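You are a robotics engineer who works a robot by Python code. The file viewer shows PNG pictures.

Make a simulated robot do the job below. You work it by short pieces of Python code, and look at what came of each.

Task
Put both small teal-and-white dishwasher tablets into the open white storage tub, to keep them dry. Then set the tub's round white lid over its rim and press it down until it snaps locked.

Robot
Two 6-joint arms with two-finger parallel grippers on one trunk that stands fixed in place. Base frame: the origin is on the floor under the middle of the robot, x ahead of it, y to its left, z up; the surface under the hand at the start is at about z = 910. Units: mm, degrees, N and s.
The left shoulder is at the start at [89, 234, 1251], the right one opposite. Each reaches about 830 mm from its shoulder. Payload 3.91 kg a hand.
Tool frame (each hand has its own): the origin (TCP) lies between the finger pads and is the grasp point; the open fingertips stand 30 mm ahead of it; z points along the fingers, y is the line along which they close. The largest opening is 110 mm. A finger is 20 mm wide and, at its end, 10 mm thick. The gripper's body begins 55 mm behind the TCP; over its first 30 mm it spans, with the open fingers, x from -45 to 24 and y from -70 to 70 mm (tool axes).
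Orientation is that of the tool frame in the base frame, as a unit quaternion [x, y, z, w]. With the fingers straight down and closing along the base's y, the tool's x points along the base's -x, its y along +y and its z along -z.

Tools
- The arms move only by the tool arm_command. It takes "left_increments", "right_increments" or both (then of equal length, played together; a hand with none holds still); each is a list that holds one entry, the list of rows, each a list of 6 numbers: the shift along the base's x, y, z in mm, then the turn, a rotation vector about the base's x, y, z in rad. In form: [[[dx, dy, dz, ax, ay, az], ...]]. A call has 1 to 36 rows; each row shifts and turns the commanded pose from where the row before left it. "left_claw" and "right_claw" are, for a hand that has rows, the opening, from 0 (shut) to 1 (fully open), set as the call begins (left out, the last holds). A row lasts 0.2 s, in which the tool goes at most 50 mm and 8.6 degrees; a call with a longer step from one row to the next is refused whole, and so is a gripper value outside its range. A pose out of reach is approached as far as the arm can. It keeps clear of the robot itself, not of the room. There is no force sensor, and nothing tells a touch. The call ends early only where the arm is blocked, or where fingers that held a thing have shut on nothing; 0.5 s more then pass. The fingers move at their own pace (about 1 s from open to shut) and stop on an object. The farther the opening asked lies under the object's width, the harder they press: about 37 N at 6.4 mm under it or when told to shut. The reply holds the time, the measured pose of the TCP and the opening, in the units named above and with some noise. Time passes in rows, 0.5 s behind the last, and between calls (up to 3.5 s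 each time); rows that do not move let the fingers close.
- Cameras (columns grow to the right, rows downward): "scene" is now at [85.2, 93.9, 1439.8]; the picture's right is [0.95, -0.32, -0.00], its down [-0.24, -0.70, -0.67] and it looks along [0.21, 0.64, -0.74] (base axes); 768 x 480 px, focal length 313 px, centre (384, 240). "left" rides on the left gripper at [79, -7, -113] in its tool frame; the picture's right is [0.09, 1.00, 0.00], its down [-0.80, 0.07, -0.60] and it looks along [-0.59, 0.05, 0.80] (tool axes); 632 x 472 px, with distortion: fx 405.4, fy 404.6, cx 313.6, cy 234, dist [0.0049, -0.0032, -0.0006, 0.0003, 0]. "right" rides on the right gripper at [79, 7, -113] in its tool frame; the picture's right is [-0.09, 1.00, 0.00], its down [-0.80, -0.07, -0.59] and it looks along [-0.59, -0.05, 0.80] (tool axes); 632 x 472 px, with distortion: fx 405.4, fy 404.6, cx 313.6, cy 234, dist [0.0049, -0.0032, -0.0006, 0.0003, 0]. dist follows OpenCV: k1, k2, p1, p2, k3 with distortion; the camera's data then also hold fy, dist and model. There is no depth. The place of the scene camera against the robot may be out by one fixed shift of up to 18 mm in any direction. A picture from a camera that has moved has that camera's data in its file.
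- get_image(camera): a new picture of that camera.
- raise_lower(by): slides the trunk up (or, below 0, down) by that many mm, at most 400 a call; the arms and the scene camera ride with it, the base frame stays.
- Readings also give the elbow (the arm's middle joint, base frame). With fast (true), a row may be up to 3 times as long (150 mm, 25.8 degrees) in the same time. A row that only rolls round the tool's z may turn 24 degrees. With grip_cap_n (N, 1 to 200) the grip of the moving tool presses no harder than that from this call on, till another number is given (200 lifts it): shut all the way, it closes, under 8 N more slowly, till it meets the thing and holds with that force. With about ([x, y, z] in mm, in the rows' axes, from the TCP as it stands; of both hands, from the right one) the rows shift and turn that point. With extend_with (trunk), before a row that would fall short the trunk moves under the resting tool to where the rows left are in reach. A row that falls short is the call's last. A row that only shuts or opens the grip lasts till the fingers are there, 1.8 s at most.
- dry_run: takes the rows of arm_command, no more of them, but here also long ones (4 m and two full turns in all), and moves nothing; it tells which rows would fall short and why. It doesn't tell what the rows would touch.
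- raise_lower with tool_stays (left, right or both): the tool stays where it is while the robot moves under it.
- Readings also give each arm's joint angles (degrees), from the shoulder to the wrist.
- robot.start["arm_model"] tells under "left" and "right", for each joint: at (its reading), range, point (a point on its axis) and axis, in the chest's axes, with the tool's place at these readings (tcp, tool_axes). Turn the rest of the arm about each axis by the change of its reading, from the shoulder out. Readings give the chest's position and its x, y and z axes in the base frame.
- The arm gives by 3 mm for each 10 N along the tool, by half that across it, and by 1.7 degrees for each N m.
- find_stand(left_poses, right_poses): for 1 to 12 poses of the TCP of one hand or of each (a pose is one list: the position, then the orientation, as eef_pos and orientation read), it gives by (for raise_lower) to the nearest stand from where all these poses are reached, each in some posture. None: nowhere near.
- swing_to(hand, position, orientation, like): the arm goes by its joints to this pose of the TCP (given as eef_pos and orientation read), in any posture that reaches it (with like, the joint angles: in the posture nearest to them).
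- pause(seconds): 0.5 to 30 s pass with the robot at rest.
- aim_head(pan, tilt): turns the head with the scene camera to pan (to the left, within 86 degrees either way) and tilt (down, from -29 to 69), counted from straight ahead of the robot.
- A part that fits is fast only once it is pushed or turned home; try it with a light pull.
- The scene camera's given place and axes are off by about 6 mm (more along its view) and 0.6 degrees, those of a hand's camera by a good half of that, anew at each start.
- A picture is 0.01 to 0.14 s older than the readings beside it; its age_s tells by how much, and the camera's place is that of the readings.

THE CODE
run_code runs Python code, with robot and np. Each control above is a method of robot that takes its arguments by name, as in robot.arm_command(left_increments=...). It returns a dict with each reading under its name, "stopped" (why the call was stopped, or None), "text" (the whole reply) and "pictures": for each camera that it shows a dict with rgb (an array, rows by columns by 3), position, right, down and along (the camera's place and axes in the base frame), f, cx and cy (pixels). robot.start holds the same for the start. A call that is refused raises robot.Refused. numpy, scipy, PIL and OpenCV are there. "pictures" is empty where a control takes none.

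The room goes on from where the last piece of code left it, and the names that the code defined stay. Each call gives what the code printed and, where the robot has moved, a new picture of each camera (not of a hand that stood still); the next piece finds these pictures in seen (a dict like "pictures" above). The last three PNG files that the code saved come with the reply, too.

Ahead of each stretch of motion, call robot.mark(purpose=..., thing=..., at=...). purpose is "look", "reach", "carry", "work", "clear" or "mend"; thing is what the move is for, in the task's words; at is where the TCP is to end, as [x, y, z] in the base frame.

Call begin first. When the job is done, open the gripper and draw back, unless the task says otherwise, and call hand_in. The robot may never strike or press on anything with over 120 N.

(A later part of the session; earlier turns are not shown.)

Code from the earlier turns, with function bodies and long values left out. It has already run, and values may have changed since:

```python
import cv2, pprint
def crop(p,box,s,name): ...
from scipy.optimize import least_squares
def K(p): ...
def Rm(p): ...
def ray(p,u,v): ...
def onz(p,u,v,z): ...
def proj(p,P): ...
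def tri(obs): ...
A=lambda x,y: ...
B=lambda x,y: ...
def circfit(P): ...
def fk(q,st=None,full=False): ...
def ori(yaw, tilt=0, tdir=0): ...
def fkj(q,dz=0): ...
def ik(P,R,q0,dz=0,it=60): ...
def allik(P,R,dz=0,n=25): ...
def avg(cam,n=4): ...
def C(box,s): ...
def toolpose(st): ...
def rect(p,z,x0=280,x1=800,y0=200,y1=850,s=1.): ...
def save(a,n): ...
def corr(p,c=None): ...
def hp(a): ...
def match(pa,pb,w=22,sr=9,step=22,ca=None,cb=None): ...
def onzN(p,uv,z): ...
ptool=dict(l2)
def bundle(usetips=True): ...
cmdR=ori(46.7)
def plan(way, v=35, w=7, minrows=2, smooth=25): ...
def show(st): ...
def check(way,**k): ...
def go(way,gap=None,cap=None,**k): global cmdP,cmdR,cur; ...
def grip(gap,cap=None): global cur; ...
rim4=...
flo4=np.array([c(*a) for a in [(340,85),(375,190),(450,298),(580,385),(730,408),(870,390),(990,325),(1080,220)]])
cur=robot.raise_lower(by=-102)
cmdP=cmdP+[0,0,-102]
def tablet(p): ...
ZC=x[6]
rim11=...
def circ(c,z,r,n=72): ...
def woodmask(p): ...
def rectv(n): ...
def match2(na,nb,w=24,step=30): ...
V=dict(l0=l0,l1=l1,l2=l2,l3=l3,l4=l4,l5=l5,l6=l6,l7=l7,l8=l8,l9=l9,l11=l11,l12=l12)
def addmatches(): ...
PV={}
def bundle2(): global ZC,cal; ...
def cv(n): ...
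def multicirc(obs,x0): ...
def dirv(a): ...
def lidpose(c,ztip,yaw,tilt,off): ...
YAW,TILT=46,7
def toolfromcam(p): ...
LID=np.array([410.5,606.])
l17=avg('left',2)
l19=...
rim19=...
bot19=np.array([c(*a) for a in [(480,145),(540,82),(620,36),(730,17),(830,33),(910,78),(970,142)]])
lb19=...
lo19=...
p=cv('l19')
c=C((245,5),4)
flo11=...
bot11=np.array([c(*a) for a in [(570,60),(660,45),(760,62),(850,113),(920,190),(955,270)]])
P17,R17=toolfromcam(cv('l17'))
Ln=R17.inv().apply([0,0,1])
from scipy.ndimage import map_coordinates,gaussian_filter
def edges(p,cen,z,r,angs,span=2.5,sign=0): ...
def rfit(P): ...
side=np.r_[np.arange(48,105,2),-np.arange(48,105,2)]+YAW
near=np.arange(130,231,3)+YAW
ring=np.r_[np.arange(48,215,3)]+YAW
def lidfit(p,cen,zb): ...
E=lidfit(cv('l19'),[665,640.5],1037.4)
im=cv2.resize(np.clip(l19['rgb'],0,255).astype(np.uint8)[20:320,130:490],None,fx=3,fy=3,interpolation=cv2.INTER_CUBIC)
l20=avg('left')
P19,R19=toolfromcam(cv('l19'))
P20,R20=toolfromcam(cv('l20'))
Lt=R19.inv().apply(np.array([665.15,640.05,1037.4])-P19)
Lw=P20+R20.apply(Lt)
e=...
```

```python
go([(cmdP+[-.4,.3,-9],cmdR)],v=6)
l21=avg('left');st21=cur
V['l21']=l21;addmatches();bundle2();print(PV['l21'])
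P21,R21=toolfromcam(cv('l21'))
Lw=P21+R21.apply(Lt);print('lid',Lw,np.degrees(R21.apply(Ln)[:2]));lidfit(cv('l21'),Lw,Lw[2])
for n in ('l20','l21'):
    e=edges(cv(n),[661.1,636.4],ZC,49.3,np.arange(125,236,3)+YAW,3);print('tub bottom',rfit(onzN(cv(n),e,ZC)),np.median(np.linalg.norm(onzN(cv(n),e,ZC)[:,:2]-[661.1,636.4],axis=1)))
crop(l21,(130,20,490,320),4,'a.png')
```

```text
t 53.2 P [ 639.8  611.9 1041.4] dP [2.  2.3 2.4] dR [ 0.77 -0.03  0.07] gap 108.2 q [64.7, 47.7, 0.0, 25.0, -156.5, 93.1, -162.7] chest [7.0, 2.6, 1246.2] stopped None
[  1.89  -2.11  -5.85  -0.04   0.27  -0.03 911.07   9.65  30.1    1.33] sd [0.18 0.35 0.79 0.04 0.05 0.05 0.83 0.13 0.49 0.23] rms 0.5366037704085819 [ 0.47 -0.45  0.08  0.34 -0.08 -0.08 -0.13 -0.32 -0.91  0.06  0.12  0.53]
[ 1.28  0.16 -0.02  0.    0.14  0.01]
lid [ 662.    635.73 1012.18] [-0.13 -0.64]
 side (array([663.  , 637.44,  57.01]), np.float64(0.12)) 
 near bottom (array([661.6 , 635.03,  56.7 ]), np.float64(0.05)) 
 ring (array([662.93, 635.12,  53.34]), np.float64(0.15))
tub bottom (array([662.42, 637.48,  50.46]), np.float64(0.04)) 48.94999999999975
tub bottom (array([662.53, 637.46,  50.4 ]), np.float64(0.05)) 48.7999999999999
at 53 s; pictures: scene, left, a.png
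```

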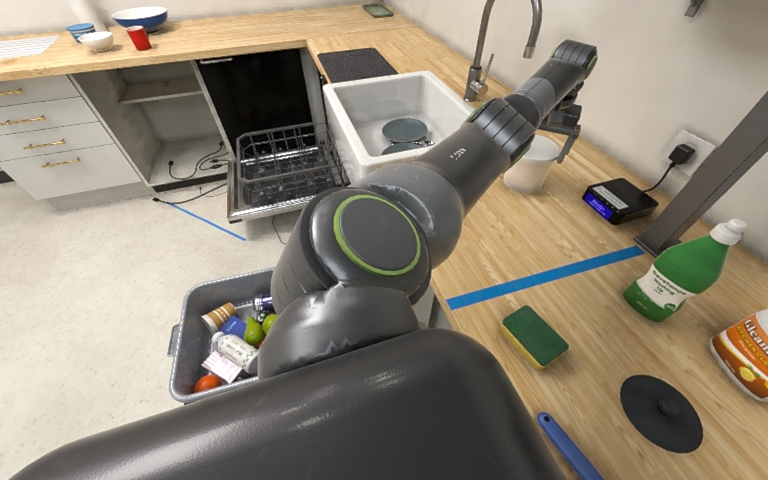

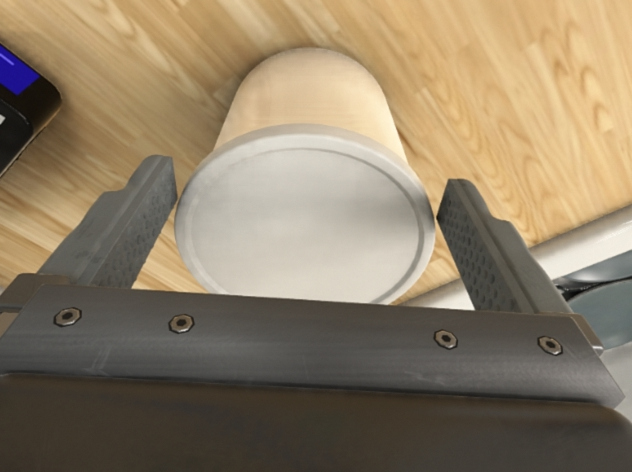

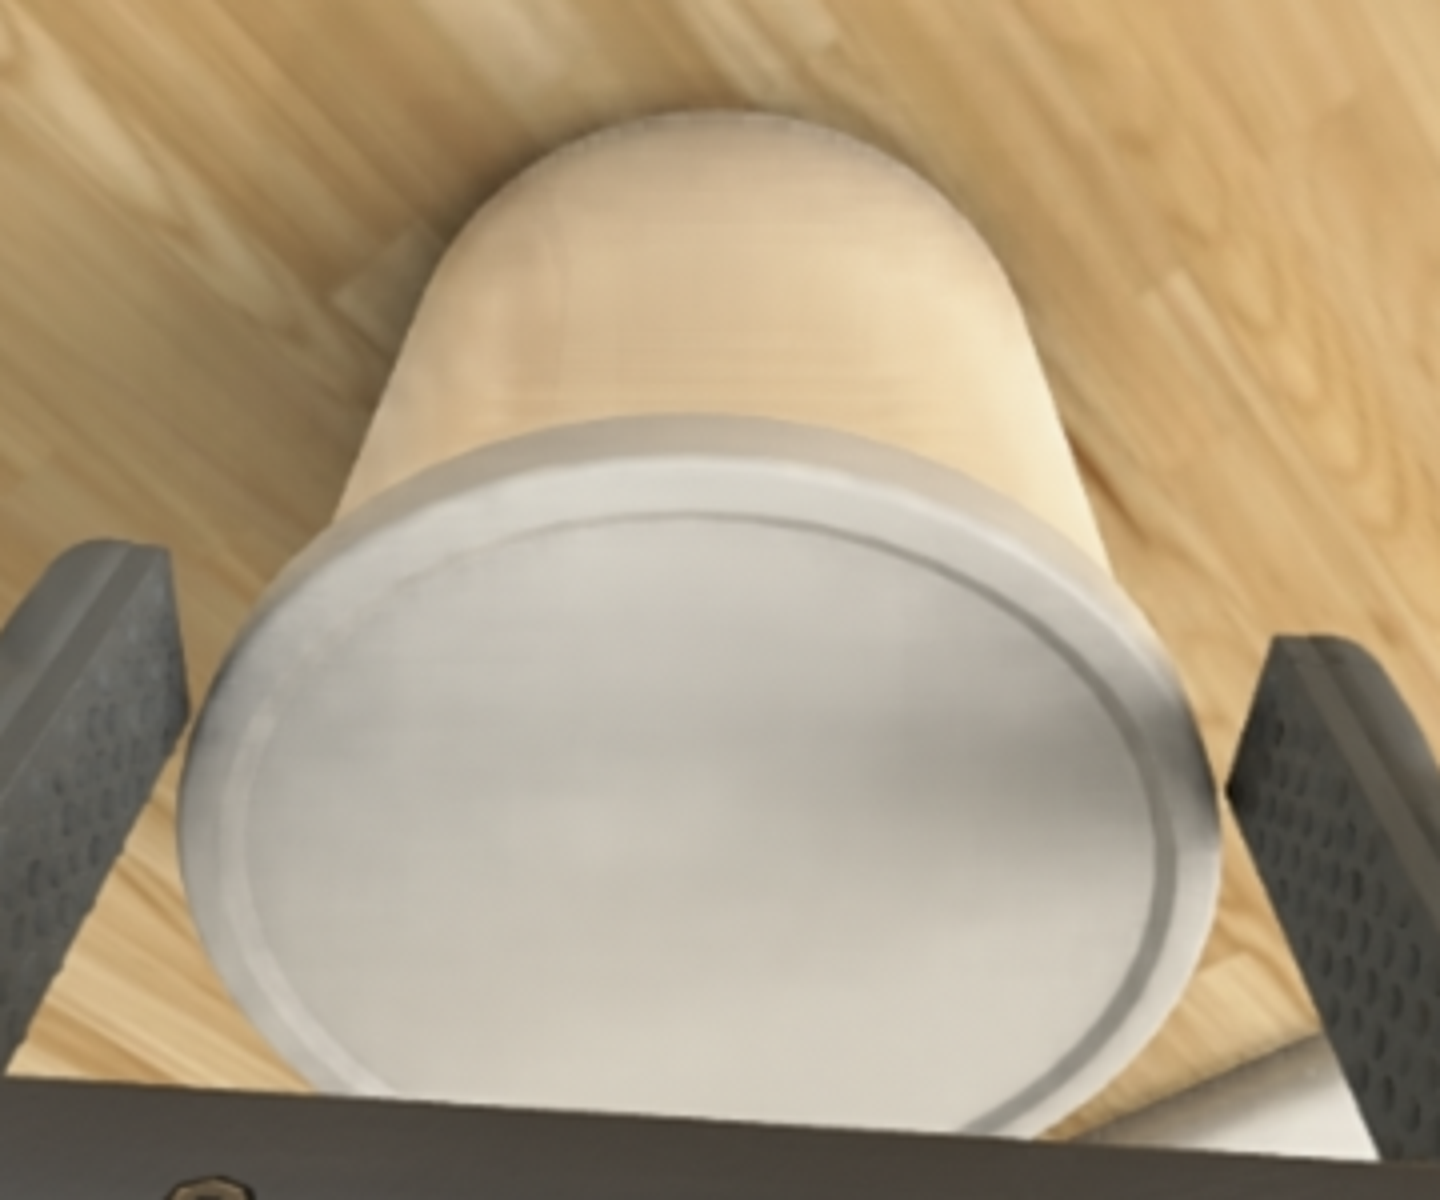

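```python
def rays(p,uv):
    x=cv2.undistortPoints(np.ascontiguousarray(uv,float).reshape(-1,1,2),K(p),np.array(p.get('dist',np.zeros(5)),float))[:,0]
    return np.c_[x,np.ones(len(x))]@Rm(p)
def lidres(p,E,x,prof):
    n=np.array([np.radians(x[3]),np.radians(x[4]),1]);n/=np.linalg.norm(n);o=p['position'];out=[]
    for uv,(h,r) in zip(E,prof):
        if len(uv)==0:continue
        c=x[:3]+h*n;d=rays(p,uv);X=o+d*(((c-o)@n)/(d@n))[:,None];out.append(np.linalg.norm(X-c,axis=1)-r)
    return np.concatenate(out)
def lidedges(p,cen,zb): return edges(p,cen,zb+8.2,57.2,side),edges(p,cen,zb,57.2,near,2),edges(p,cen,zb+9.5,52.2,ring,2.5,+1)
E15=lidedges(cv('l15'),LID,ZC);E17=lidedges(cv('l17'),[412,605.3],ZC)
f=lambda x:np.r_[lidres(cv('l15'),E15,np.r_[x[0:2],ZC,0,0],[(x[4],x[5]),(0,x[5]+.1),(x[6],x[7])]),lidres(cv('l17'),E17,np.r_[x[2:4],ZC,0,0],[(x[4],x[5]),(0,x[5]+.1),(x[6],x[7])])]
r=least_squares(f,[*LID,412,605.3,8.2,57,9.2,52],loss='cauchy',f_scale=.15);x=r.x;print(x)
PROF=[(x[4],x[5]),(0,x[5]+.1),(x[6],x[7])]
def lid3d(n,g):
    p=cv(n);E=lidedges(p,g,g[2])
    r=least_squares(lambda x:lidres(p,E,x,PROF),np.r_[g,0,0],loss='cauchy',f_scale=.15)
    print(n,r.x,'sd',.1*np.sqrt(np.diag(np.linalg.inv(r.jac.T@r.jac))),'far side up deg',round(-r.x[3:]@dirv(YAW)[:2],2),'left up',round(-r.x[3:]@dirv(YAW+90)[:2],2),np.median(np.abs(r.fun)).round(2));return r.x
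lid3d('l15',[*LID,ZC]);lid3d('l17',[412,605.3,ZC]);lid3d('l19',[665.1,640,1037.4]);lid3d('l20',[661.9,636.3,1018.1]);lid3d('l21',[662,636,1012.5])
```

```text
[410.83 606.19 412.28 605.38   7.91  57.15   8.5   52.23]
l15 [410.82 606.18 911.04   0.09  -0.01] sd [0.03 0.05 0.04 0.05 0.04] far side up deg -0.05 left up 0.07 0.05
l17 [412.35 605.41 911.04  -0.03  -0.18] sd [0.03 0.04 0.04 0.05 0.04] far side up deg 0.15 left up 0.1 0.06
l19 [ 665.26  639.93 1037.62    0.06    0.06] sd [0.03 0.04 0.04 0.06 0.04] far side up deg -0.08 left up 0.0 0.06
l20 [ 661.98  636.26 1018.29    0.     -0.05] sd [0.03 0.04 0.04 0.06 0.04] far side up deg 0.03 left up 0.04 0.05
l21 [ 662.16  635.87 1012.64   -0.46   -1.34] sd [0.03 0.05 0.05 0.06 0.04] far side up deg 1.28 left up 0.6 0.05
at 53 s; pictures: none, as the robot has not moved
```

```python
def visible(p,uv,gap):
    # drop points on the gripper or near the picture's border
    ok=(uv[:,0]>3)&(uv[:,1]>3)&(uv[:,1]<282+(uv[:,0]-40)*.06-4)
    m=np.zeros((472,632),np.uint8);pt=corr(ptool)
    pts=[(x,y*s,z) for x in(-19,19) for y in (gap/2+1,) for s in(-1,1) for z in (20,34)]+[(x,y*s,z) for x in(-11,11) for y,z in ((gap/2+12,31),(gap/2+17,-50)) for s in(-1,1)]
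    cv2.fillConvexPoly(m,cv2.convexHull(proj(pt,pts).astype(np.int32)),1)
    return uv[ok&(m[uv[:,1].astype(int).clip(0,471),uv[:,0].astype(int).clip(0,631)]==0)]
TE={};ims=[]
for n,gap in [('l4',26),('l5',26),('l11',26),('l12',26),('l14',34),('l19',0)]:
    p=cv(n);cen=np.array([662,636.3]);az=np.degrees(np.arctan2(*(p['position'][:2]-cen)[::-1]))
    eb=edges(p,cen,ZC,49.5,az+np.arange(-60,61,3),3.5) if n!='l4' else np.zeros((0,2))
    en=edges(p,cen,1014,52.6,az+np.arange(-50,51,3),3.0,+1)
    ef=edges(p,cen,1014,53.8,az+np.arange(85,276,3),3.0,-1) if n not in('l19','l5') else np.zeros((0,2))
    if len(ef): ef=visible(p,ef,gap)
    en=en[(en[:,1]>3)&(en[:,1]<275)]
    TE[n]=(eb,en,ef)
    im=np.clip(p['rgb'],0,255).astype(np.uint8).copy()
    for e,col in zip(TE[n],[(255,0,0),(0,0,255),(255,0,255)]):
        for q in e: cv2.circle(im,(int(round(q[0])),int(round(q[1]))),1,col,-1)
    ims.append(im[:310,90:520])
save(np.vstack([np.hstack(ims[:3]),np.hstack(ims[3:])]),'a.png')
ns=list(TE)
def f(x):
    prof=[(0,x[0]),(x[1],x[2]),(x[1],x[3])];y=x[4:].reshape(-1,3)
    return np.concatenate([lidres(cv(n),TE[n],np.r_[y[i],0,0],prof) for i,n in enumerate(ns)]+[(y[:,2]-ZC)*.25])
r=least_squares(f,np.r_[49.5,103,52.7,53.8,np.tile([662,636.3,ZC],len(ns))],loss='soft_l1',f_scale=.15)
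print(r.x[:4]);print(dict(zip(ns,r.x[4:].reshape(-1,3))),np.median(np.abs(r.fun)));TUBM=r.x[:4]
```

```text
[ 50.6  100.84  53.47  54.24]
{'l4': array([664.61, 637.52, 911.55]), 'l5': array([664.97, 637.28, 911.95]), 'l11': array([661.38, 637.43, 911.28]), 'l12': array([661.33, 637.38, 911.69]), 'l14': array([661.41, 637.47, 911.15]), 'l19': array([662.53, 637.73, 910.23])} 0.063321002700377
at 53 s; pictures: a.png
```

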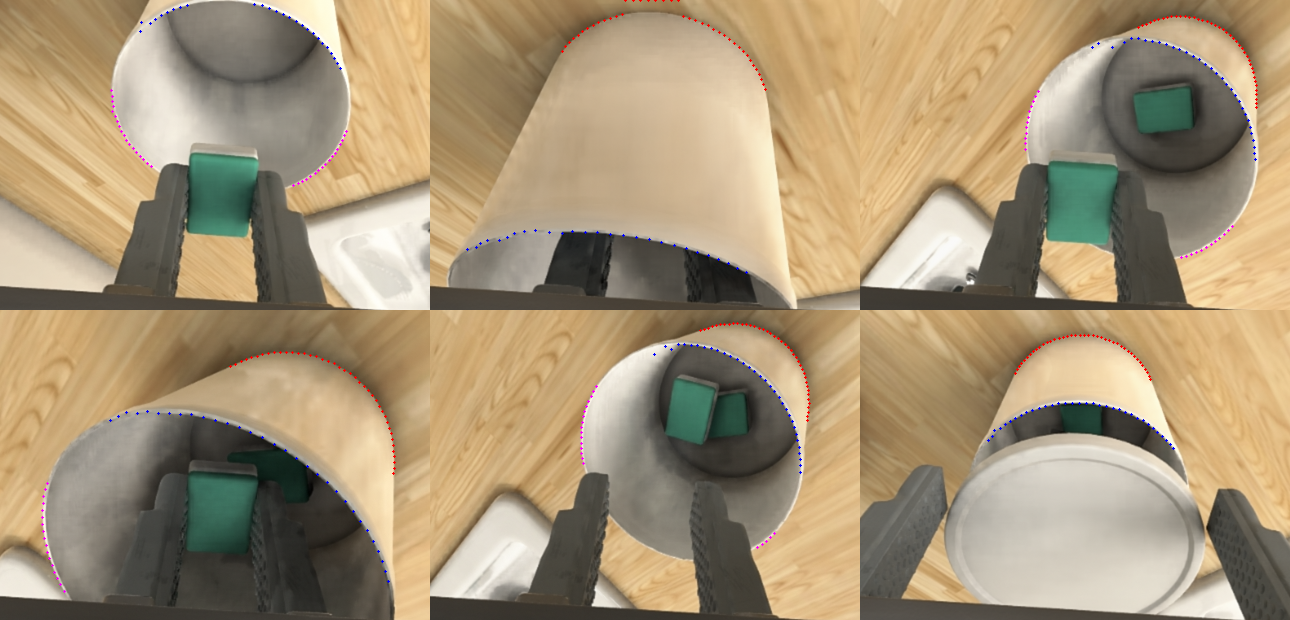

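```python
def look(n,dzguess=0):
    p=avg('left');V[n]=p;addmatches();bundle2()
    P,R=toolfromcam(cv(n));Lw=P+R.apply(Lt);print('tcp',P,'lid by hand',Lw,np.degrees(R.apply(Ln)[:2]))
    x=lid3d(n,Lw+[0,0,dzguess])
    for k in ('l19',n):
        e=edges(cv(k),[662.5,637.6],ZC,50.6,np.arange(125,236,3)+YAW,3)
        r=least_squares(lambda c:np.linalg.norm(onzN(cv(k),e,ZC)[:,:2]-c,axis=1)-50.5,[662.5,637.6],loss='cauchy',f_scale=.2);print('tub',k,r.x)
    crop(p,(130,20,490,320),3,'a.png');return x
go([(cmdP+[.3,2.0,1.5],cmdR)],minrows=3)
look('l22',.5)
```

```text
t 54.0 P [ 640.4  615.7 1041.3] dP [2.3 4.1 0.8] dR [ 0.41 -0.06  0.16] gap 108.1 q [65.8, 47.8, 0.0, 22.7, -156.8, 92.1, -163.5] chest [7.2, 2.6, 1246.2] stopped None
[  1.91  -2.11  -5.91  -0.03   0.28  -0.04 911.04   9.65  30.11   1.35] sd [0.18 0.34 0.78 0.04 0.05 0.05 0.83 0.13 0.49 0.23] rms 0.5179547560361903 [ 0.47 -0.48  0.08  0.32 -0.07 -0.05 -0.1  -0.29 -0.88  0.04  0.09  0.55]
tcp [ 640.53  614.97 1042.25] lid by hand [ 662.66  637.65 1012.33] [-0.21 -0.41]
l22 [ 662.81  637.76 1012.93   -0.63   -1.24] sd [0.03 0.05 0.05 0.06 0.05] far side up deg 1.33 left up 0.41 0.05
tub l19 [662.44 637.35]
tub l22 [663.54 639.08]
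at 54 s; pictures: scene, a.png
```

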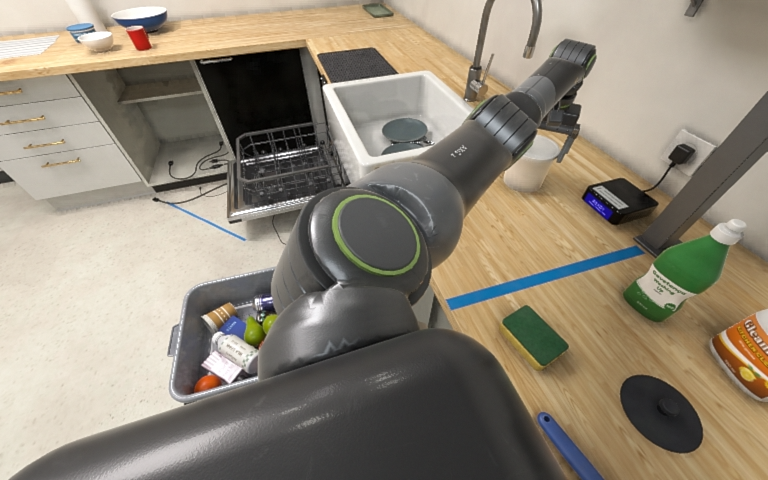

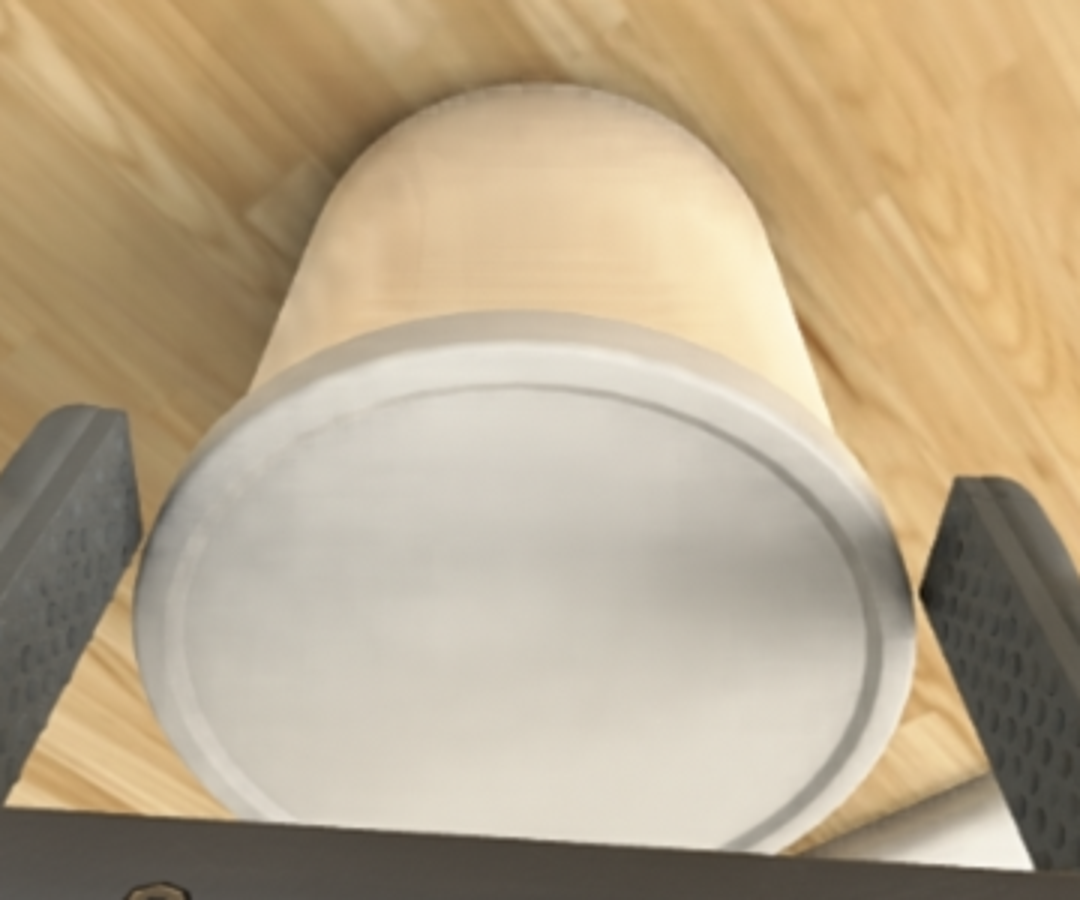

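```python
robot.mark(purpose="clear",thing="round white lid",at=[636,611,1070])
grip(110,200)
look('l23',0)
sc23=avg('scene');crop(sc23,(490,110,590,210),10,'b.png')
```

```text
t 54.4 P [ 640.5  615.8 1041.3] dP [2.4 4.2 0.8] dR [ 0.41 -0.06  0.16] gap 108.1 q [65.8, 47.8, 0.0, 22.8, -156.8, 92.1, -163.5] chest [7.3, 2.8, 1246.2] stopped None
[  1.93  -2.12  -5.95  -0.03   0.29  -0.04 911.01   9.66  30.11   1.36] sd [0.18 0.34 0.78 0.04 0.05 0.05 0.82 0.13 0.5  0.23] rms 0.4954384906014244 [ 0.47 -0.52  0.09  0.3  -0.06 -0.01 -0.08 -0.26 -0.86  0.03  0.06  0.56]
tcp [ 640.68  615.06 1042.26] lid by hand [ 662.81  637.72 1012.32] [-0.2  -0.37]
l23 [ 662.92  637.76 1013.     -0.55   -1.2 ] sd [0.03 0.05 0.05 0.07 0.05] far side up deg 1.25 left up 0.44 0.06
tub l19 [662.48 637.3 ]
tub l23 [663.61 639.  ]
at 54 s; pictures: scene, a.png, b.png
```

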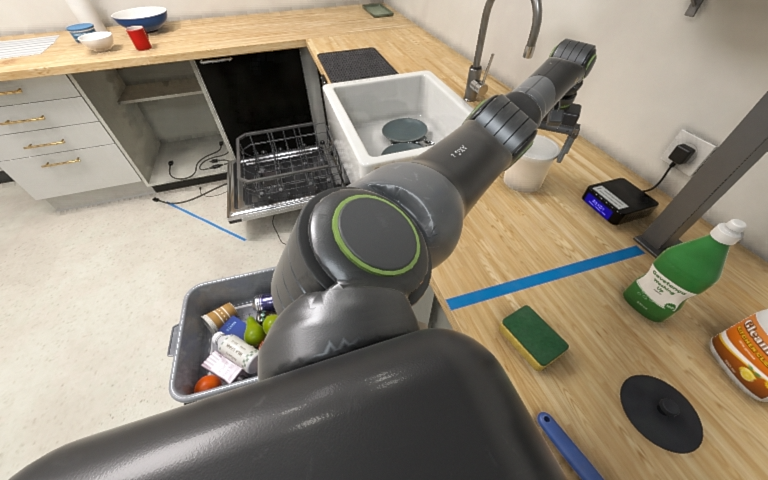

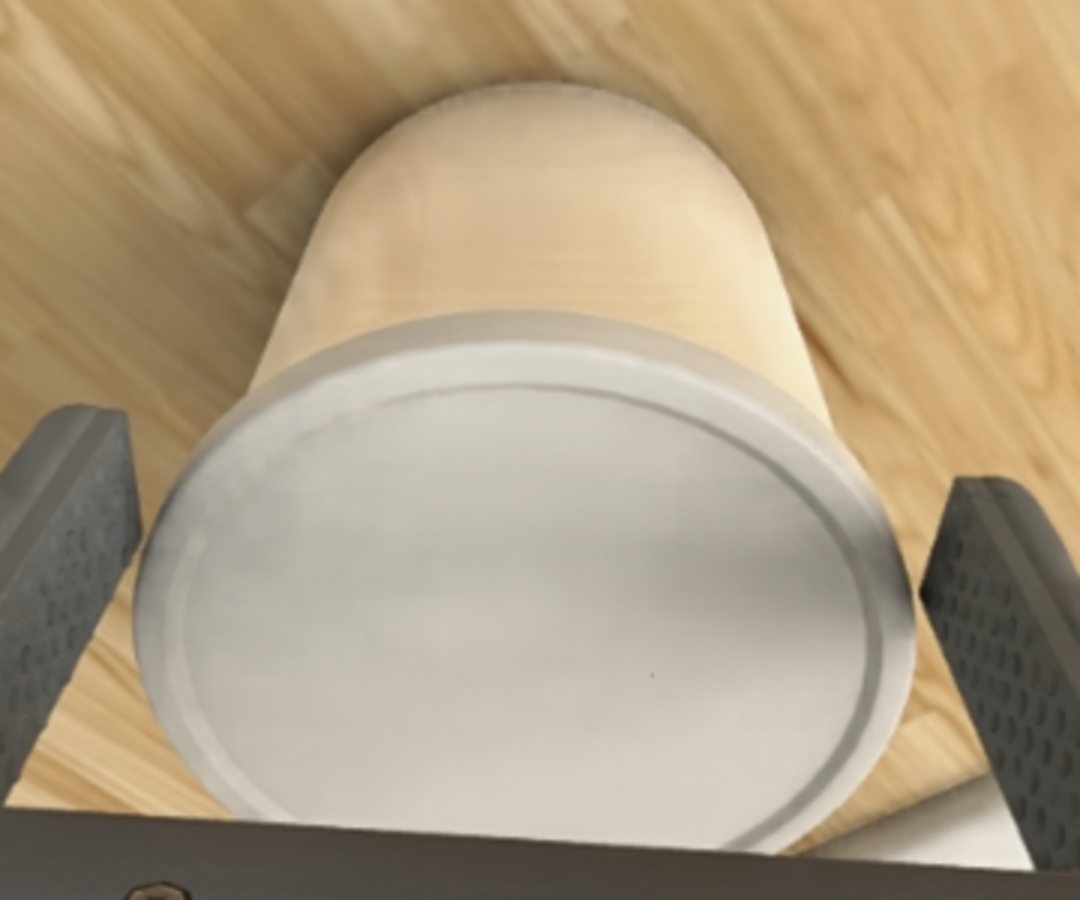

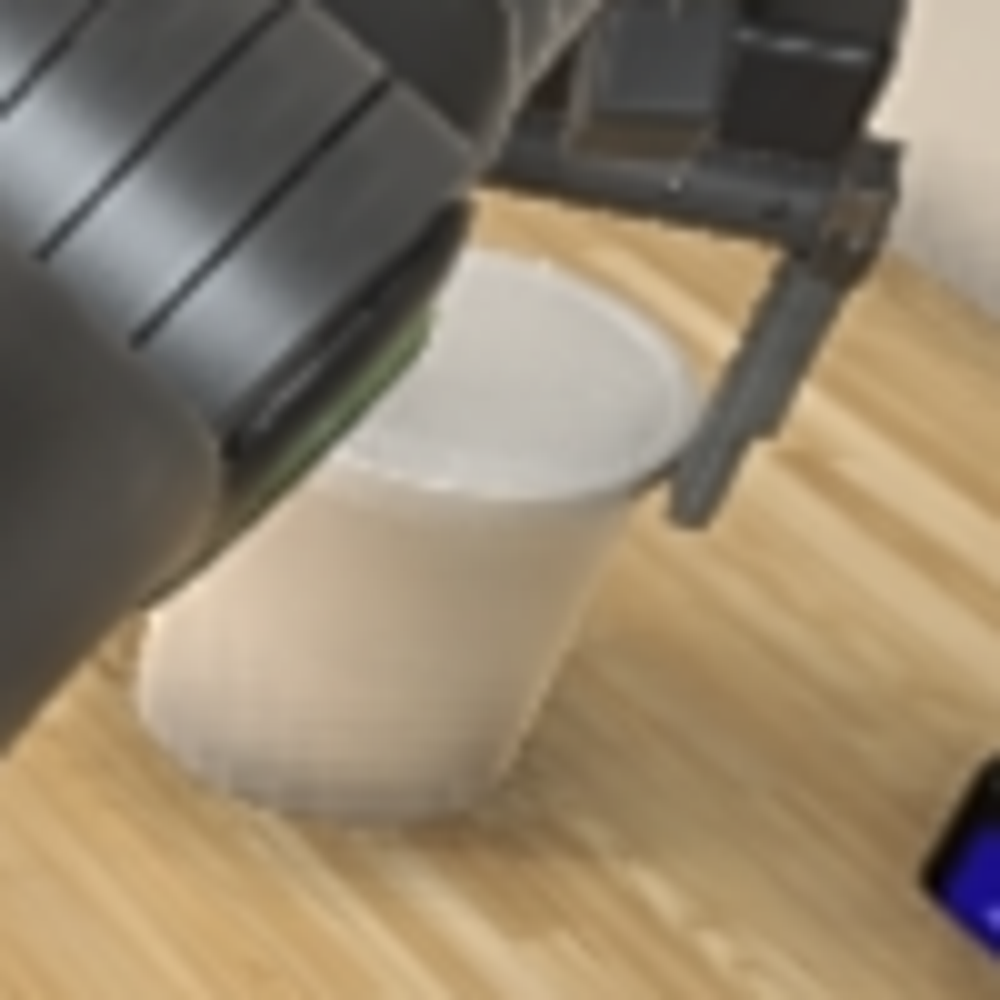

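```python
cur=robot.pause(seconds=0.6);show(cur)
if cur['left_finger_gap']>109: look('l24',0)
```

```text
t 55.0 P [ 640.5  615.9 1041.3] dP [2.4 4.3 0.8] dR [ 0.45 -0.16  0.15] gap 108.1 q [65.8, 47.8, 0.0, 22.8, -156.8, 92.1, -163.5] chest [7.3, 2.8, 1246.2] stopped None
at 55 s; pictures: scene
```

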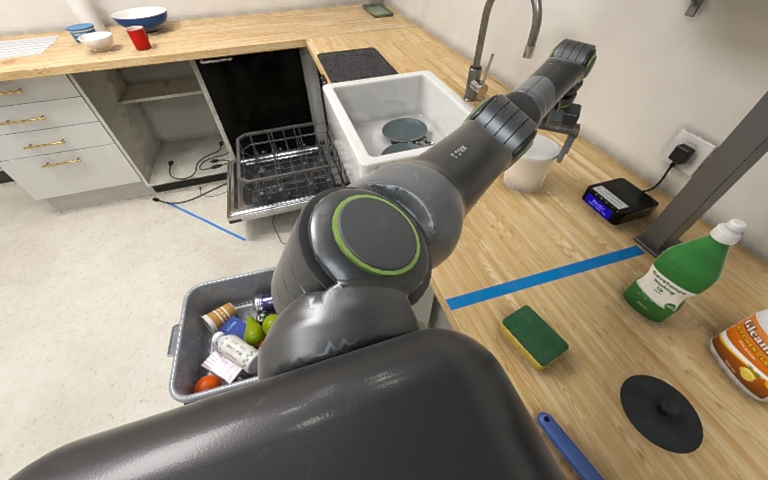

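```python
grip(103)
grip(110)
if cur['left_finger_gap']>109: look('l24',0)
```

```text
t 55.7 P [ 640.2  616.1 1041.3] dP [2.1 4.5 0.8] dR [ 0.31 -0.1   0.04] gap 107.6 q [65.8, 47.9, 0.0, 22.8, -156.7, 92.2, -163.5] chest [7.4, 2.9, 1246.2] stopped None
t 56.8 P [ 639.3  614.3 1039.9] dP [ 1.2  2.7 -0.6] dR [0.22 0.12 0.  ] gap 109.9 q [65.5, 47.8, 0.0, 23.0, -156.5, 92.2, -163.5] chest [7.1, 3.2, 1246.0] stopped None
[  1.96  -2.11  -5.97  -0.03   0.3   -0.05 911.04   9.66  30.12   1.37] sd [0.17 0.34 0.77 0.04 0.05 0.05 0.82 0.13 0.5  0.23] rms 0.47570793978804443 [ 0.46 -0.55  0.1   0.27 -0.06  0.02 -0.06 -0.23 -0.86  0.01  0.03  0.58]
tcp [ 640.25  615.34 1039.78] lid by hand [ 662.33  637.92 1009.75] [-0.08 -0.26]
l24 [ 662.7   638.69 1008.83    0.05   -0.06] sd [0.03 0.04 0.04 0.05 0.04] far side up deg 0.01 left up 0.08 0.05
tub l19 [662.47 637.23]
tub l24 [663.24 639.15]
at 57 s; pictures: scene, a.png
```

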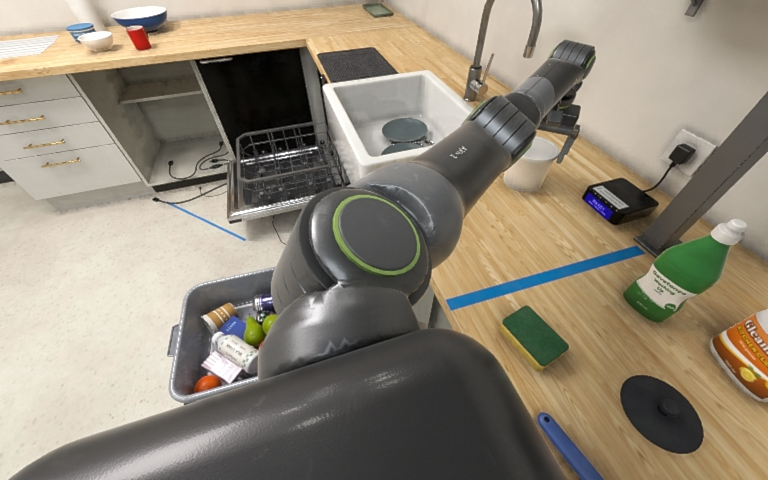

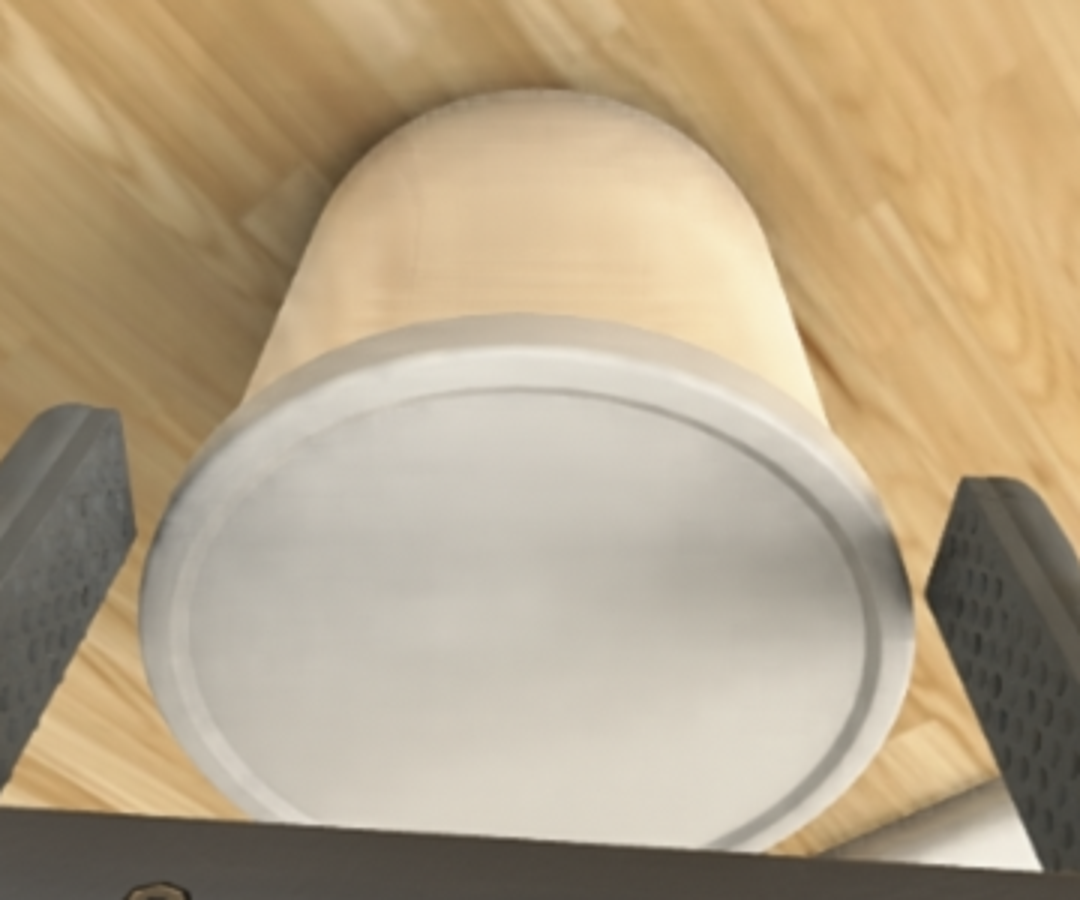

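```python
LC=np.array([662.8,638.8]);RP=ori(46,17,46)
def presspose(z): return np.r_[LC-[1.2,2.2],z]-RP.apply([9.7,0,30]),RP
robot.mark(purpose="clear",thing="round white lid",at=(cmdP-8*dirv(46)+[0,0,24]).round().tolist())
go([(cmdP-6*dirv(46)+[0,0,3],cmdR),(cmdP-8*dirv(46)+[0,0,24],cmdR)],v=9,smooth=3)
way=[presspose(1026)]
rows,out=plan(way,v=14,w=4)
d=robot.dry_run(left_increments=[rows+[[0,0,-35,0,0,0]]]);print(d['text'])
if 'fall short' not in d['text']:
    robot.mark(purpose="reach",thing="round white lid",at=presspose(1016)[0].round().tolist())
    go(way,gap=24,v=14,w=4)
    V['l25']=avg('left');addmatches();bundle2()
    P,R=toolfromcam(cv('l25'));print('tip',P+R.apply([9.7,0,30]))
```

```text
t 59.0 P [ 630.6  606.4 1064.6] dP [-1.94  0.55  0.1 ] dR [0.26 0.   0.15] gap 109.9 q [61.6, 49.1, 0.0, 35.1, -153.6, 100.2, -159.8] chest [7.1, 3.4, 1246.0] stopped None
every row is in reach
t 61.4 P [ 662.4  637.8 1059. ] dP [0.45 0.84 1.47] dR [ 0.08 -0.09 -0.03] gap 24.0 q [65.3, 48.3, 0.0, 25.3, -158.9, 84.5, -163.0] chest [7.2, 3.5, 1246.0] stopped None
[  1.97  -2.12  -5.93  -0.03   0.3   -0.04 911.06   9.66  30.12   1.36] sd [0.17 0.34 0.75 0.04 0.05 0.05 0.8  0.13 0.5  0.22] rms 0.4670103540578514 [ 0.47 -0.51  0.09  0.31 -0.06 -0.01 -0.07 -0.26 -0.88  0.03  0.05  0.56]
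tip [ 662.51  637.5  1026.16]
at 61 s; pictures: scene, left
```

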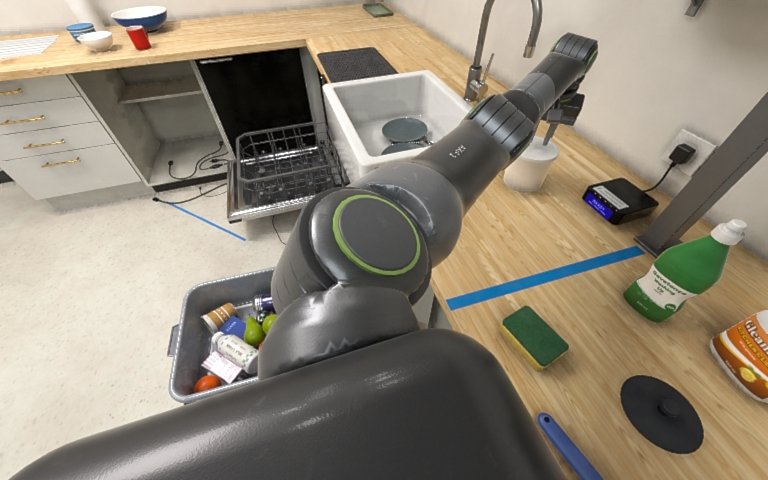

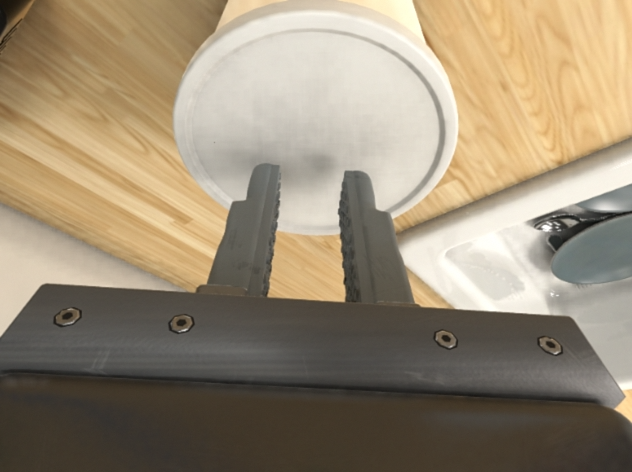

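```python
lid3d('l25',[*LC,1008.8])
robot.mark(purpose="work",thing="round white lid",at=(cmdP+[0,0,-12]).round().tolist())
go([(cmdP+[.5,.8,-23],cmdR)],v=4)
V['l26']=avg('left');addmatches();bundle2()
P,R=toolfromcam(cv('l26'));print('tip',P+R.apply([9.7,0,30]))
x=lid3d('l25',[*LC,1008.8]);x=lid3d('l26',[*LC,1007]);x=lid3d('l26',x[:3])
```

```text
l25 [ 662.76  638.53 1008.78    0.02   -0.01] sd [0.03 0.06 0.06 0.06 0.05] far side up deg -0.01 left up 0.02 0.05
t 63.2 P [ 660.5  637.2 1046.2] dP [-1.95 -0.56 11.67] dR [ 0.65 -0.85 -0.01] gap 24.0 q [64.7, 47.8, 0.0, 23.9, -158.9, 81.9, -163.1] chest [3.4, 1.9, 1247.1] stopped None
[  1.98  -2.11  -5.95  -0.04   0.3   -0.04 911.04   9.66  30.12   1.36] sd [0.17 0.34 0.74 0.04 0.05 0.05 0.79 0.13 0.49 0.22] rms 0.4567321375329891 [ 0.47 -0.52  0.1   0.3  -0.05 -0.   -0.06 -0.25 -0.87  0.03  0.04  0.57]
tip [ 662.15  637.79 1015.82]
l25 [ 662.8   638.51 1008.74    0.02   -0.02] sd [0.03 0.05 0.06 0.06 0.05] far side up deg -0.0 left up 0.02 0.05
l26 [ 662.8   638.78 1007.35   -0.08   -0.08] sd [0.03 0.04 0.04 0.05 0.04] far side up deg 0.12 left up -0.0 0.04
l26 [ 662.81  638.78 1007.36   -0.11   -0.06] sd [0.03 0.04 0.04 0.05 0.04] far side up deg 0.12 left up -0.03 0.05
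at 63 s; pictures: scene, left
```

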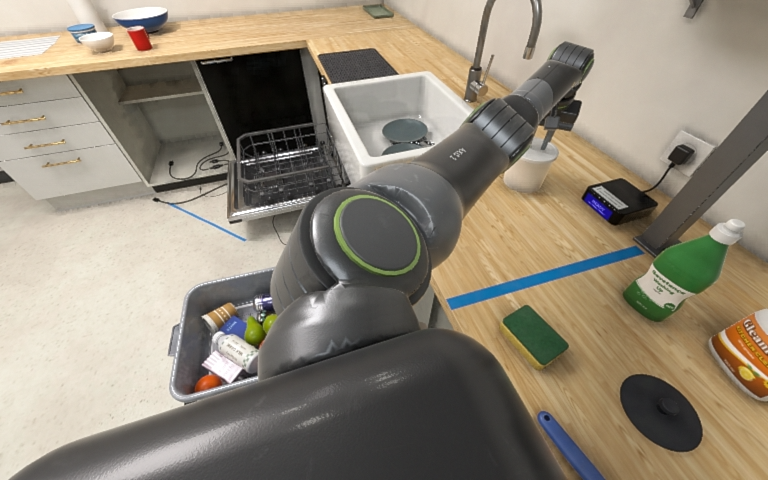

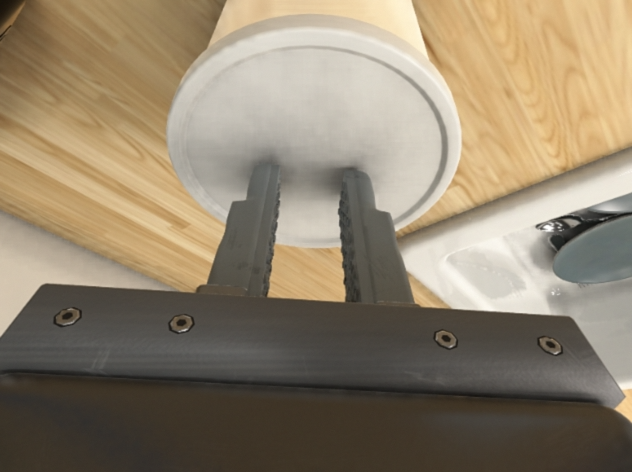

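```python
go([(cmdP+[0,0,-7],cmdR)],v=3)
V['l27']=avg('left');addmatches();bundle2()
P,R=toolfromcam(cv('l27'));print('tip',P+R.apply([9.7,0,30]))
x=lid3d('l26',[*LC,1007.3]);x=lid3d('l27',[*LC,1006]);x=lid3d('l27',x[:3])
```

```text
t 64.3 P [ 660.4  637.  1046. ] dP [-2.05 -0.76 18.47] dR [ 0.93 -1.22 -0.02] gap 24.0 q [64.9, 47.7, 0.0, 23.1, -159.1, 80.9, -163.3] chest [1.1, -0.3, 1245.7] stopped None
[  2.    -2.13  -5.91  -0.03   0.31  -0.04 911.03   9.66  30.14   1.36] sd [0.17 0.34 0.72 0.04 0.05 0.05 0.77 0.13 0.5  0.22] rms 0.44483151294941814 [ 0.46 -0.52  0.09  0.31 -0.07  0.   -0.07 -0.24 -0.9   0.03  0.04  0.57]
tip [ 662.22  637.71 1015.66]
l26 [ 662.8   638.77 1007.33   -0.1    -0.07] sd [0.03 0.04 0.04 0.05 0.04] far side up deg 0.12 left up -0.03 0.04
l27 [ 662.91  638.75 1007.24   -0.15   -0.07] sd [0.03 0.04 0.04 0.05 0.04] far side up deg 0.15 left up -0.06 0.04
l27 [ 662.9   638.75 1007.24   -0.12   -0.09] sd [0.03 0.04 0.04 0.05 0.04] far side up deg 0.14 left up -0.03 0.04
at 64 s; pictures: scene
```

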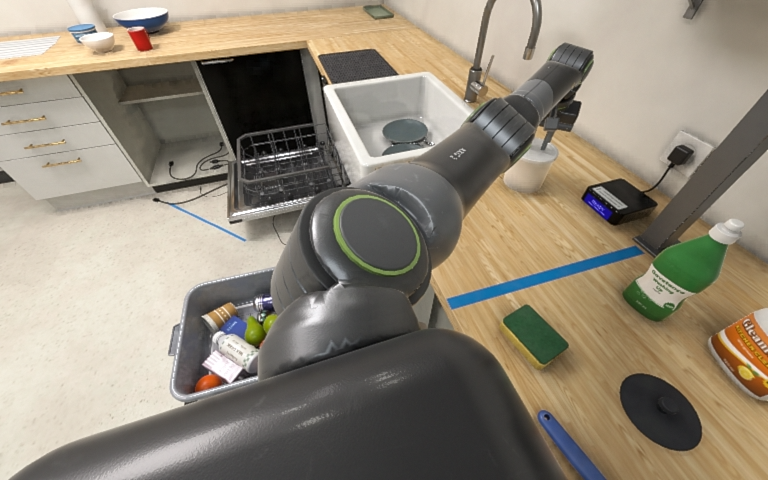

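```python
robot.mark(purpose="clear",thing="round white lid",at=(cmdP+[0,0,32]).round().tolist())
go([(cmdP+[0,0,32],cmdR)],v=12)
V['l28']=avg('left');addmatches();bundle2()
x0=lid3d('l25',[*LC,1008.8]);x=lid3d('l28',[*LC,1007.6])
if x0[2]-x[2]>.8:
    G=np.array([x[0]-24.2-.3,x[1]-24.8-1.5,1036.3]);RG=ori(YAW,TILT,YAW)
    way=[(G-7*dirv(46)+[0,0,26],RG),(G-7*dirv(46),RG),(G,RG)]
    rows,out=plan(way,v=7,w=2,smooth=4);print([o[0].round() for o in out])
    d=robot.dry_run(left_increments=[rows]);print(d['text'])
```

```text
t 66.4 P [ 660.4  637.6 1058.9] dP [-2.05 -0.16 -0.63] dR [ 0.12 -0.19 -0.04] gap 24.0 q [64.9, 48.5, 0.0, 26.6, -158.6, 85.4, -162.7] chest [6.4, 2.8, 1246.5] stopped None
[  1.99  -2.07  -5.86  -0.05   0.3   -0.03 911.01   9.65  30.1    1.33] sd [0.17 0.33 0.7  0.03 0.05 0.05 0.76 0.13 0.49 0.21] rms 0.43422793668026294 [ 0.45 -0.5   0.08  0.32 -0.09 -0.05 -0.11 -0.3  -0.96  0.03  0.08  0.55]
l25 [ 662.83  638.68 1008.6     0.03   -0.04] sd [0.03 0.06 0.06 0.06 0.05] far side up deg 0.01 left up 0.04 0.04
l28 [ 662.31  638.31 1007.19   -0.14   -0.09] sd [0.03 0.06 0.06 0.07 0.05] far side up deg 0.16 left up -0.04 0.06
[array([ 662.,  638., 1060.]), array([ 661.,  636., 1060.]), array([ 658.,  633., 1060.]), array([ 653.,  628., 1060.]), array([ 648.,  623., 1061.]), array([ 643.,  618., 1061.]), array([ 639.,  613., 1062.]), array([ 634.,  608., 1062.]), array([ 633.,  607., 1057.]), array([ 633.,  607., 1050.]), array([ 633.,  607., 1043.]), array([ 634.,  608., 1037.]), array([ 636.,  610., 1036.]), array([ 638.,  612., 1036.])]
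every row is in reach
at 66 s; pictures: scene, right, left
```

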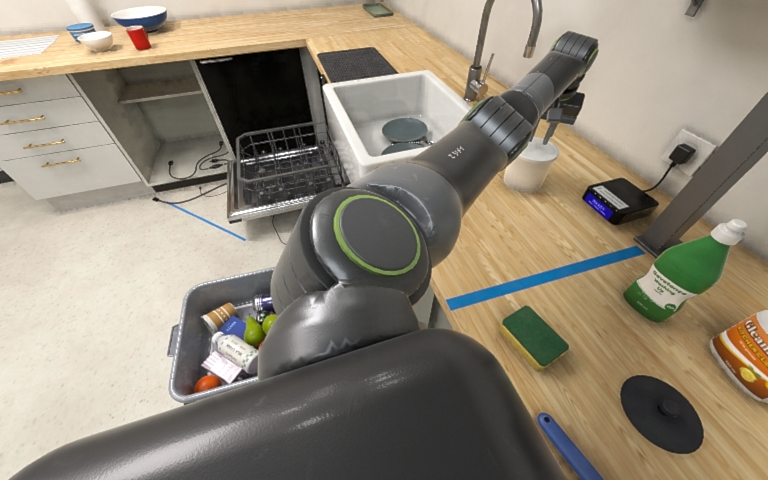

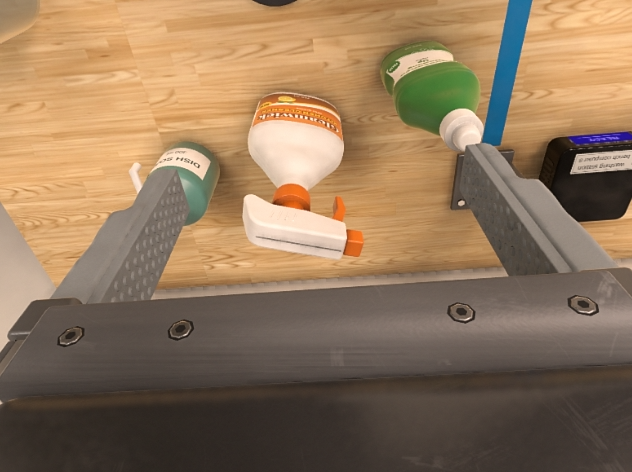

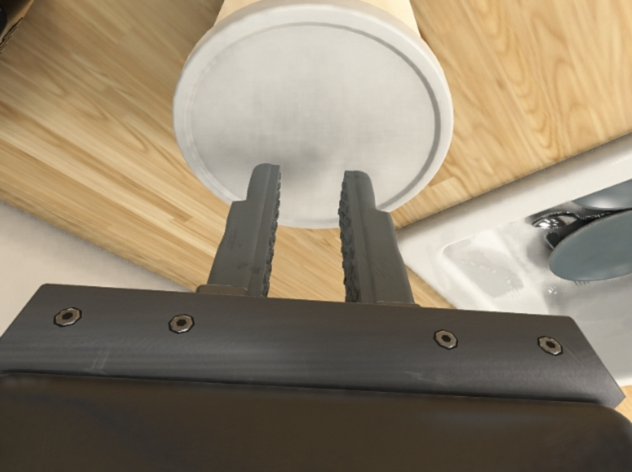

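```python
robot.mark(purpose="reach",thing="round white lid",at=G.round().tolist())
go(way,gap=110,v=7,w=2,smooth=4)
V['l29']=avg('left');addmatches();bundle2()
P,R=toolfromcam(cv('l29'));x=lid3d('l29',[662.3,638.3,1007.2])
dd=x[:3]-(P+R.apply(Lt));print('lid vs first grip: ahead',dd@dirv(46),'left',dd@dirv(136),'up',dd[2])
```

```text
t 69.3 P [ 637.2  610.  1036.8] dP [-0.61 -2.01  0.5 ] dR [ 0.06 -0.07 -0.12] gap 110.1 q [62.9, 47.8, 0.0, 27.6, -154.9, 94.1, -162.0] chest [6.4, 2.7, 1246.5] stopped None
[  1.98  -2.09  -5.82  -0.04   0.3   -0.03 910.94   9.65  30.1    1.32] sd [0.17 0.33 0.7  0.03 0.05 0.05 0.76 0.13 0.49 0.21] rms 0.4203880846914813 [ 0.47 -0.48  0.1   0.33 -0.09 -0.06 -0.11 -0.31 -0.96  0.04  0.1   0.54]
l29 [ 662.26  638.04 1007.45    0.12   -0.07] sd [0.03 0.05 0.05 0.06 0.04] far side up deg -0.03 left up 0.13 0.06
lid vs first grip: ahead 4.224360008645024 left 1.5870116579506834 up 1.0565220635078276
at 69 s; pictures: scene, left
```

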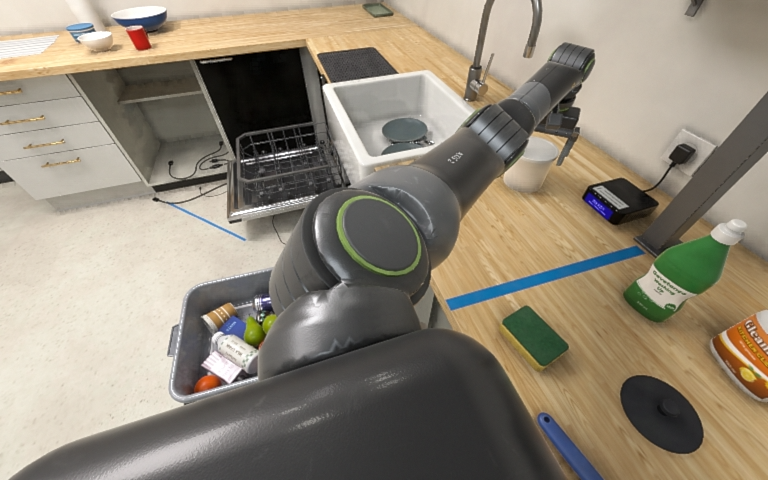

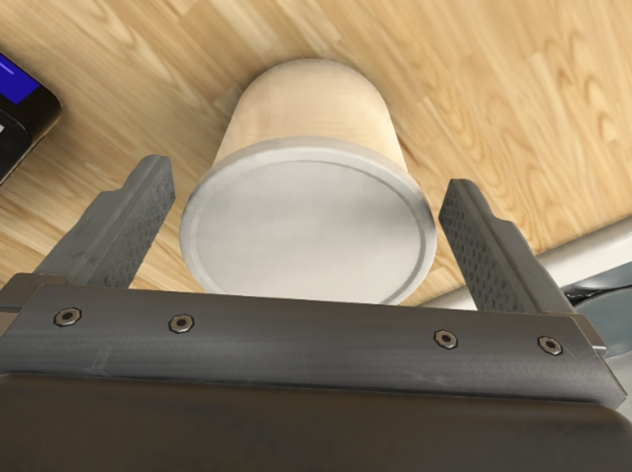

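```python
robot.mark(purpose="work",thing="round white lid",at=(cmdP+[0,0,8]).round().tolist())
grip(100.5)
V['l30']=avg('left')
go([(cmdP+[0,0,8],cmdR)],v=4)
V['l31']=avg('left');addmatches();bundle2()
for n,dz in (('l30',0),('l31',7)):
    P,R=toolfromcam(cv(n));x=lid3d(n,P+R.apply(Lt)+4.2*dirv(46)+[0,0,1]);x=lid3d(n,x[:3])
    for zb in (ZC,ZC+x[2]-1007.3):
        e=edges(cv(n),x[:2],ZC+x[2]-1007.3,50.5,np.arange(125,236,3)+YAW,4)
        r=least_squares(lambda c:np.linalg.norm(onzN(cv(n),e,zb)[:,:2]-c,axis=1)-50.5,x[:2],loss='cauchy',f_scale=.2);print('  tub foot if at z',round(zb,1),r.x,'top row',e[:,1].min())
save(cv2.resize(np.hstack([V[n]['rgb'][10:320,130:490] for n in('l30','l31')]),None,fx=2,fy=2,interpolation=cv2.INTER_CUBIC),'a.png')
```

```text
t 70.1 P [ 636.8  610.3 1037.2] dP [-1.01 -1.71  0.9 ] dR [ 0.12  0.09 -0.26] gap 98.8 q [63.2, 47.9, 0.0, 27.0, -155.0, 94.0, -162.3] chest [6.3, 2.6, 1246.5] stopped None
t 71.2 P [ 638.6  611.2 1044.8] dP [ 0.79 -0.81  0.5 ] dR [-0.04  0.13 -0.01] gap 98.7 q [64.3, 48.1, 0.0, 26.4, -155.6, 94.5, -162.6] chest [6.4, 2.7, 1246.5] stopped None
[  2.    -2.11  -5.9   -0.04   0.31  -0.03 910.94   9.66  30.12   1.35] sd [0.17 0.33 0.7  0.03 0.05 0.05 0.75 0.13 0.49 0.21] rms 0.3993273704099461 [ 0.48 -0.51  0.1   0.33 -0.06 -0.07 -0.08 -0.29 -0.9   0.02  0.06  0.52]
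l30 [ 665.93  640.07 1007.33   -2.3    -4.18] sd [0.08 0.1  0.07 0.14 0.17] far side up deg 4.6 left up 1.25 0.62
l30 [ 667.56  642.37 1007.48    0.37    0.  ] sd [0.05 0.07 0.05 0.08 0.05] far side up deg -0.26 left up 0.26 0.09
  tub foot if at z 910.9 [668.42 643.11] top row 71.07605099582898
  tub foot if at z 911.1 [668.38 643.06] top row 71.07605099582898
l31 [ 664.8   637.64 1015.97    0.88    1.3 ] sd [0.12 0.12 0.14 0.09 0.12] far side up deg -1.55 left up -0.27 0.76
l31 [ 668.04  641.38 1011.86   -2.12   -0.04] sd [0.07 0.11 0.11 0.12 0.08] far side up deg 1.5 left up -1.5 0.11
  tub foot if at z 910.9 [669.15 644.07] top row 66.07551451672168
  tub foot if at z 915.5 [668.06 642.87] top row 66.07551451672168
at 71 s; pictures: scene, left, a.png
```

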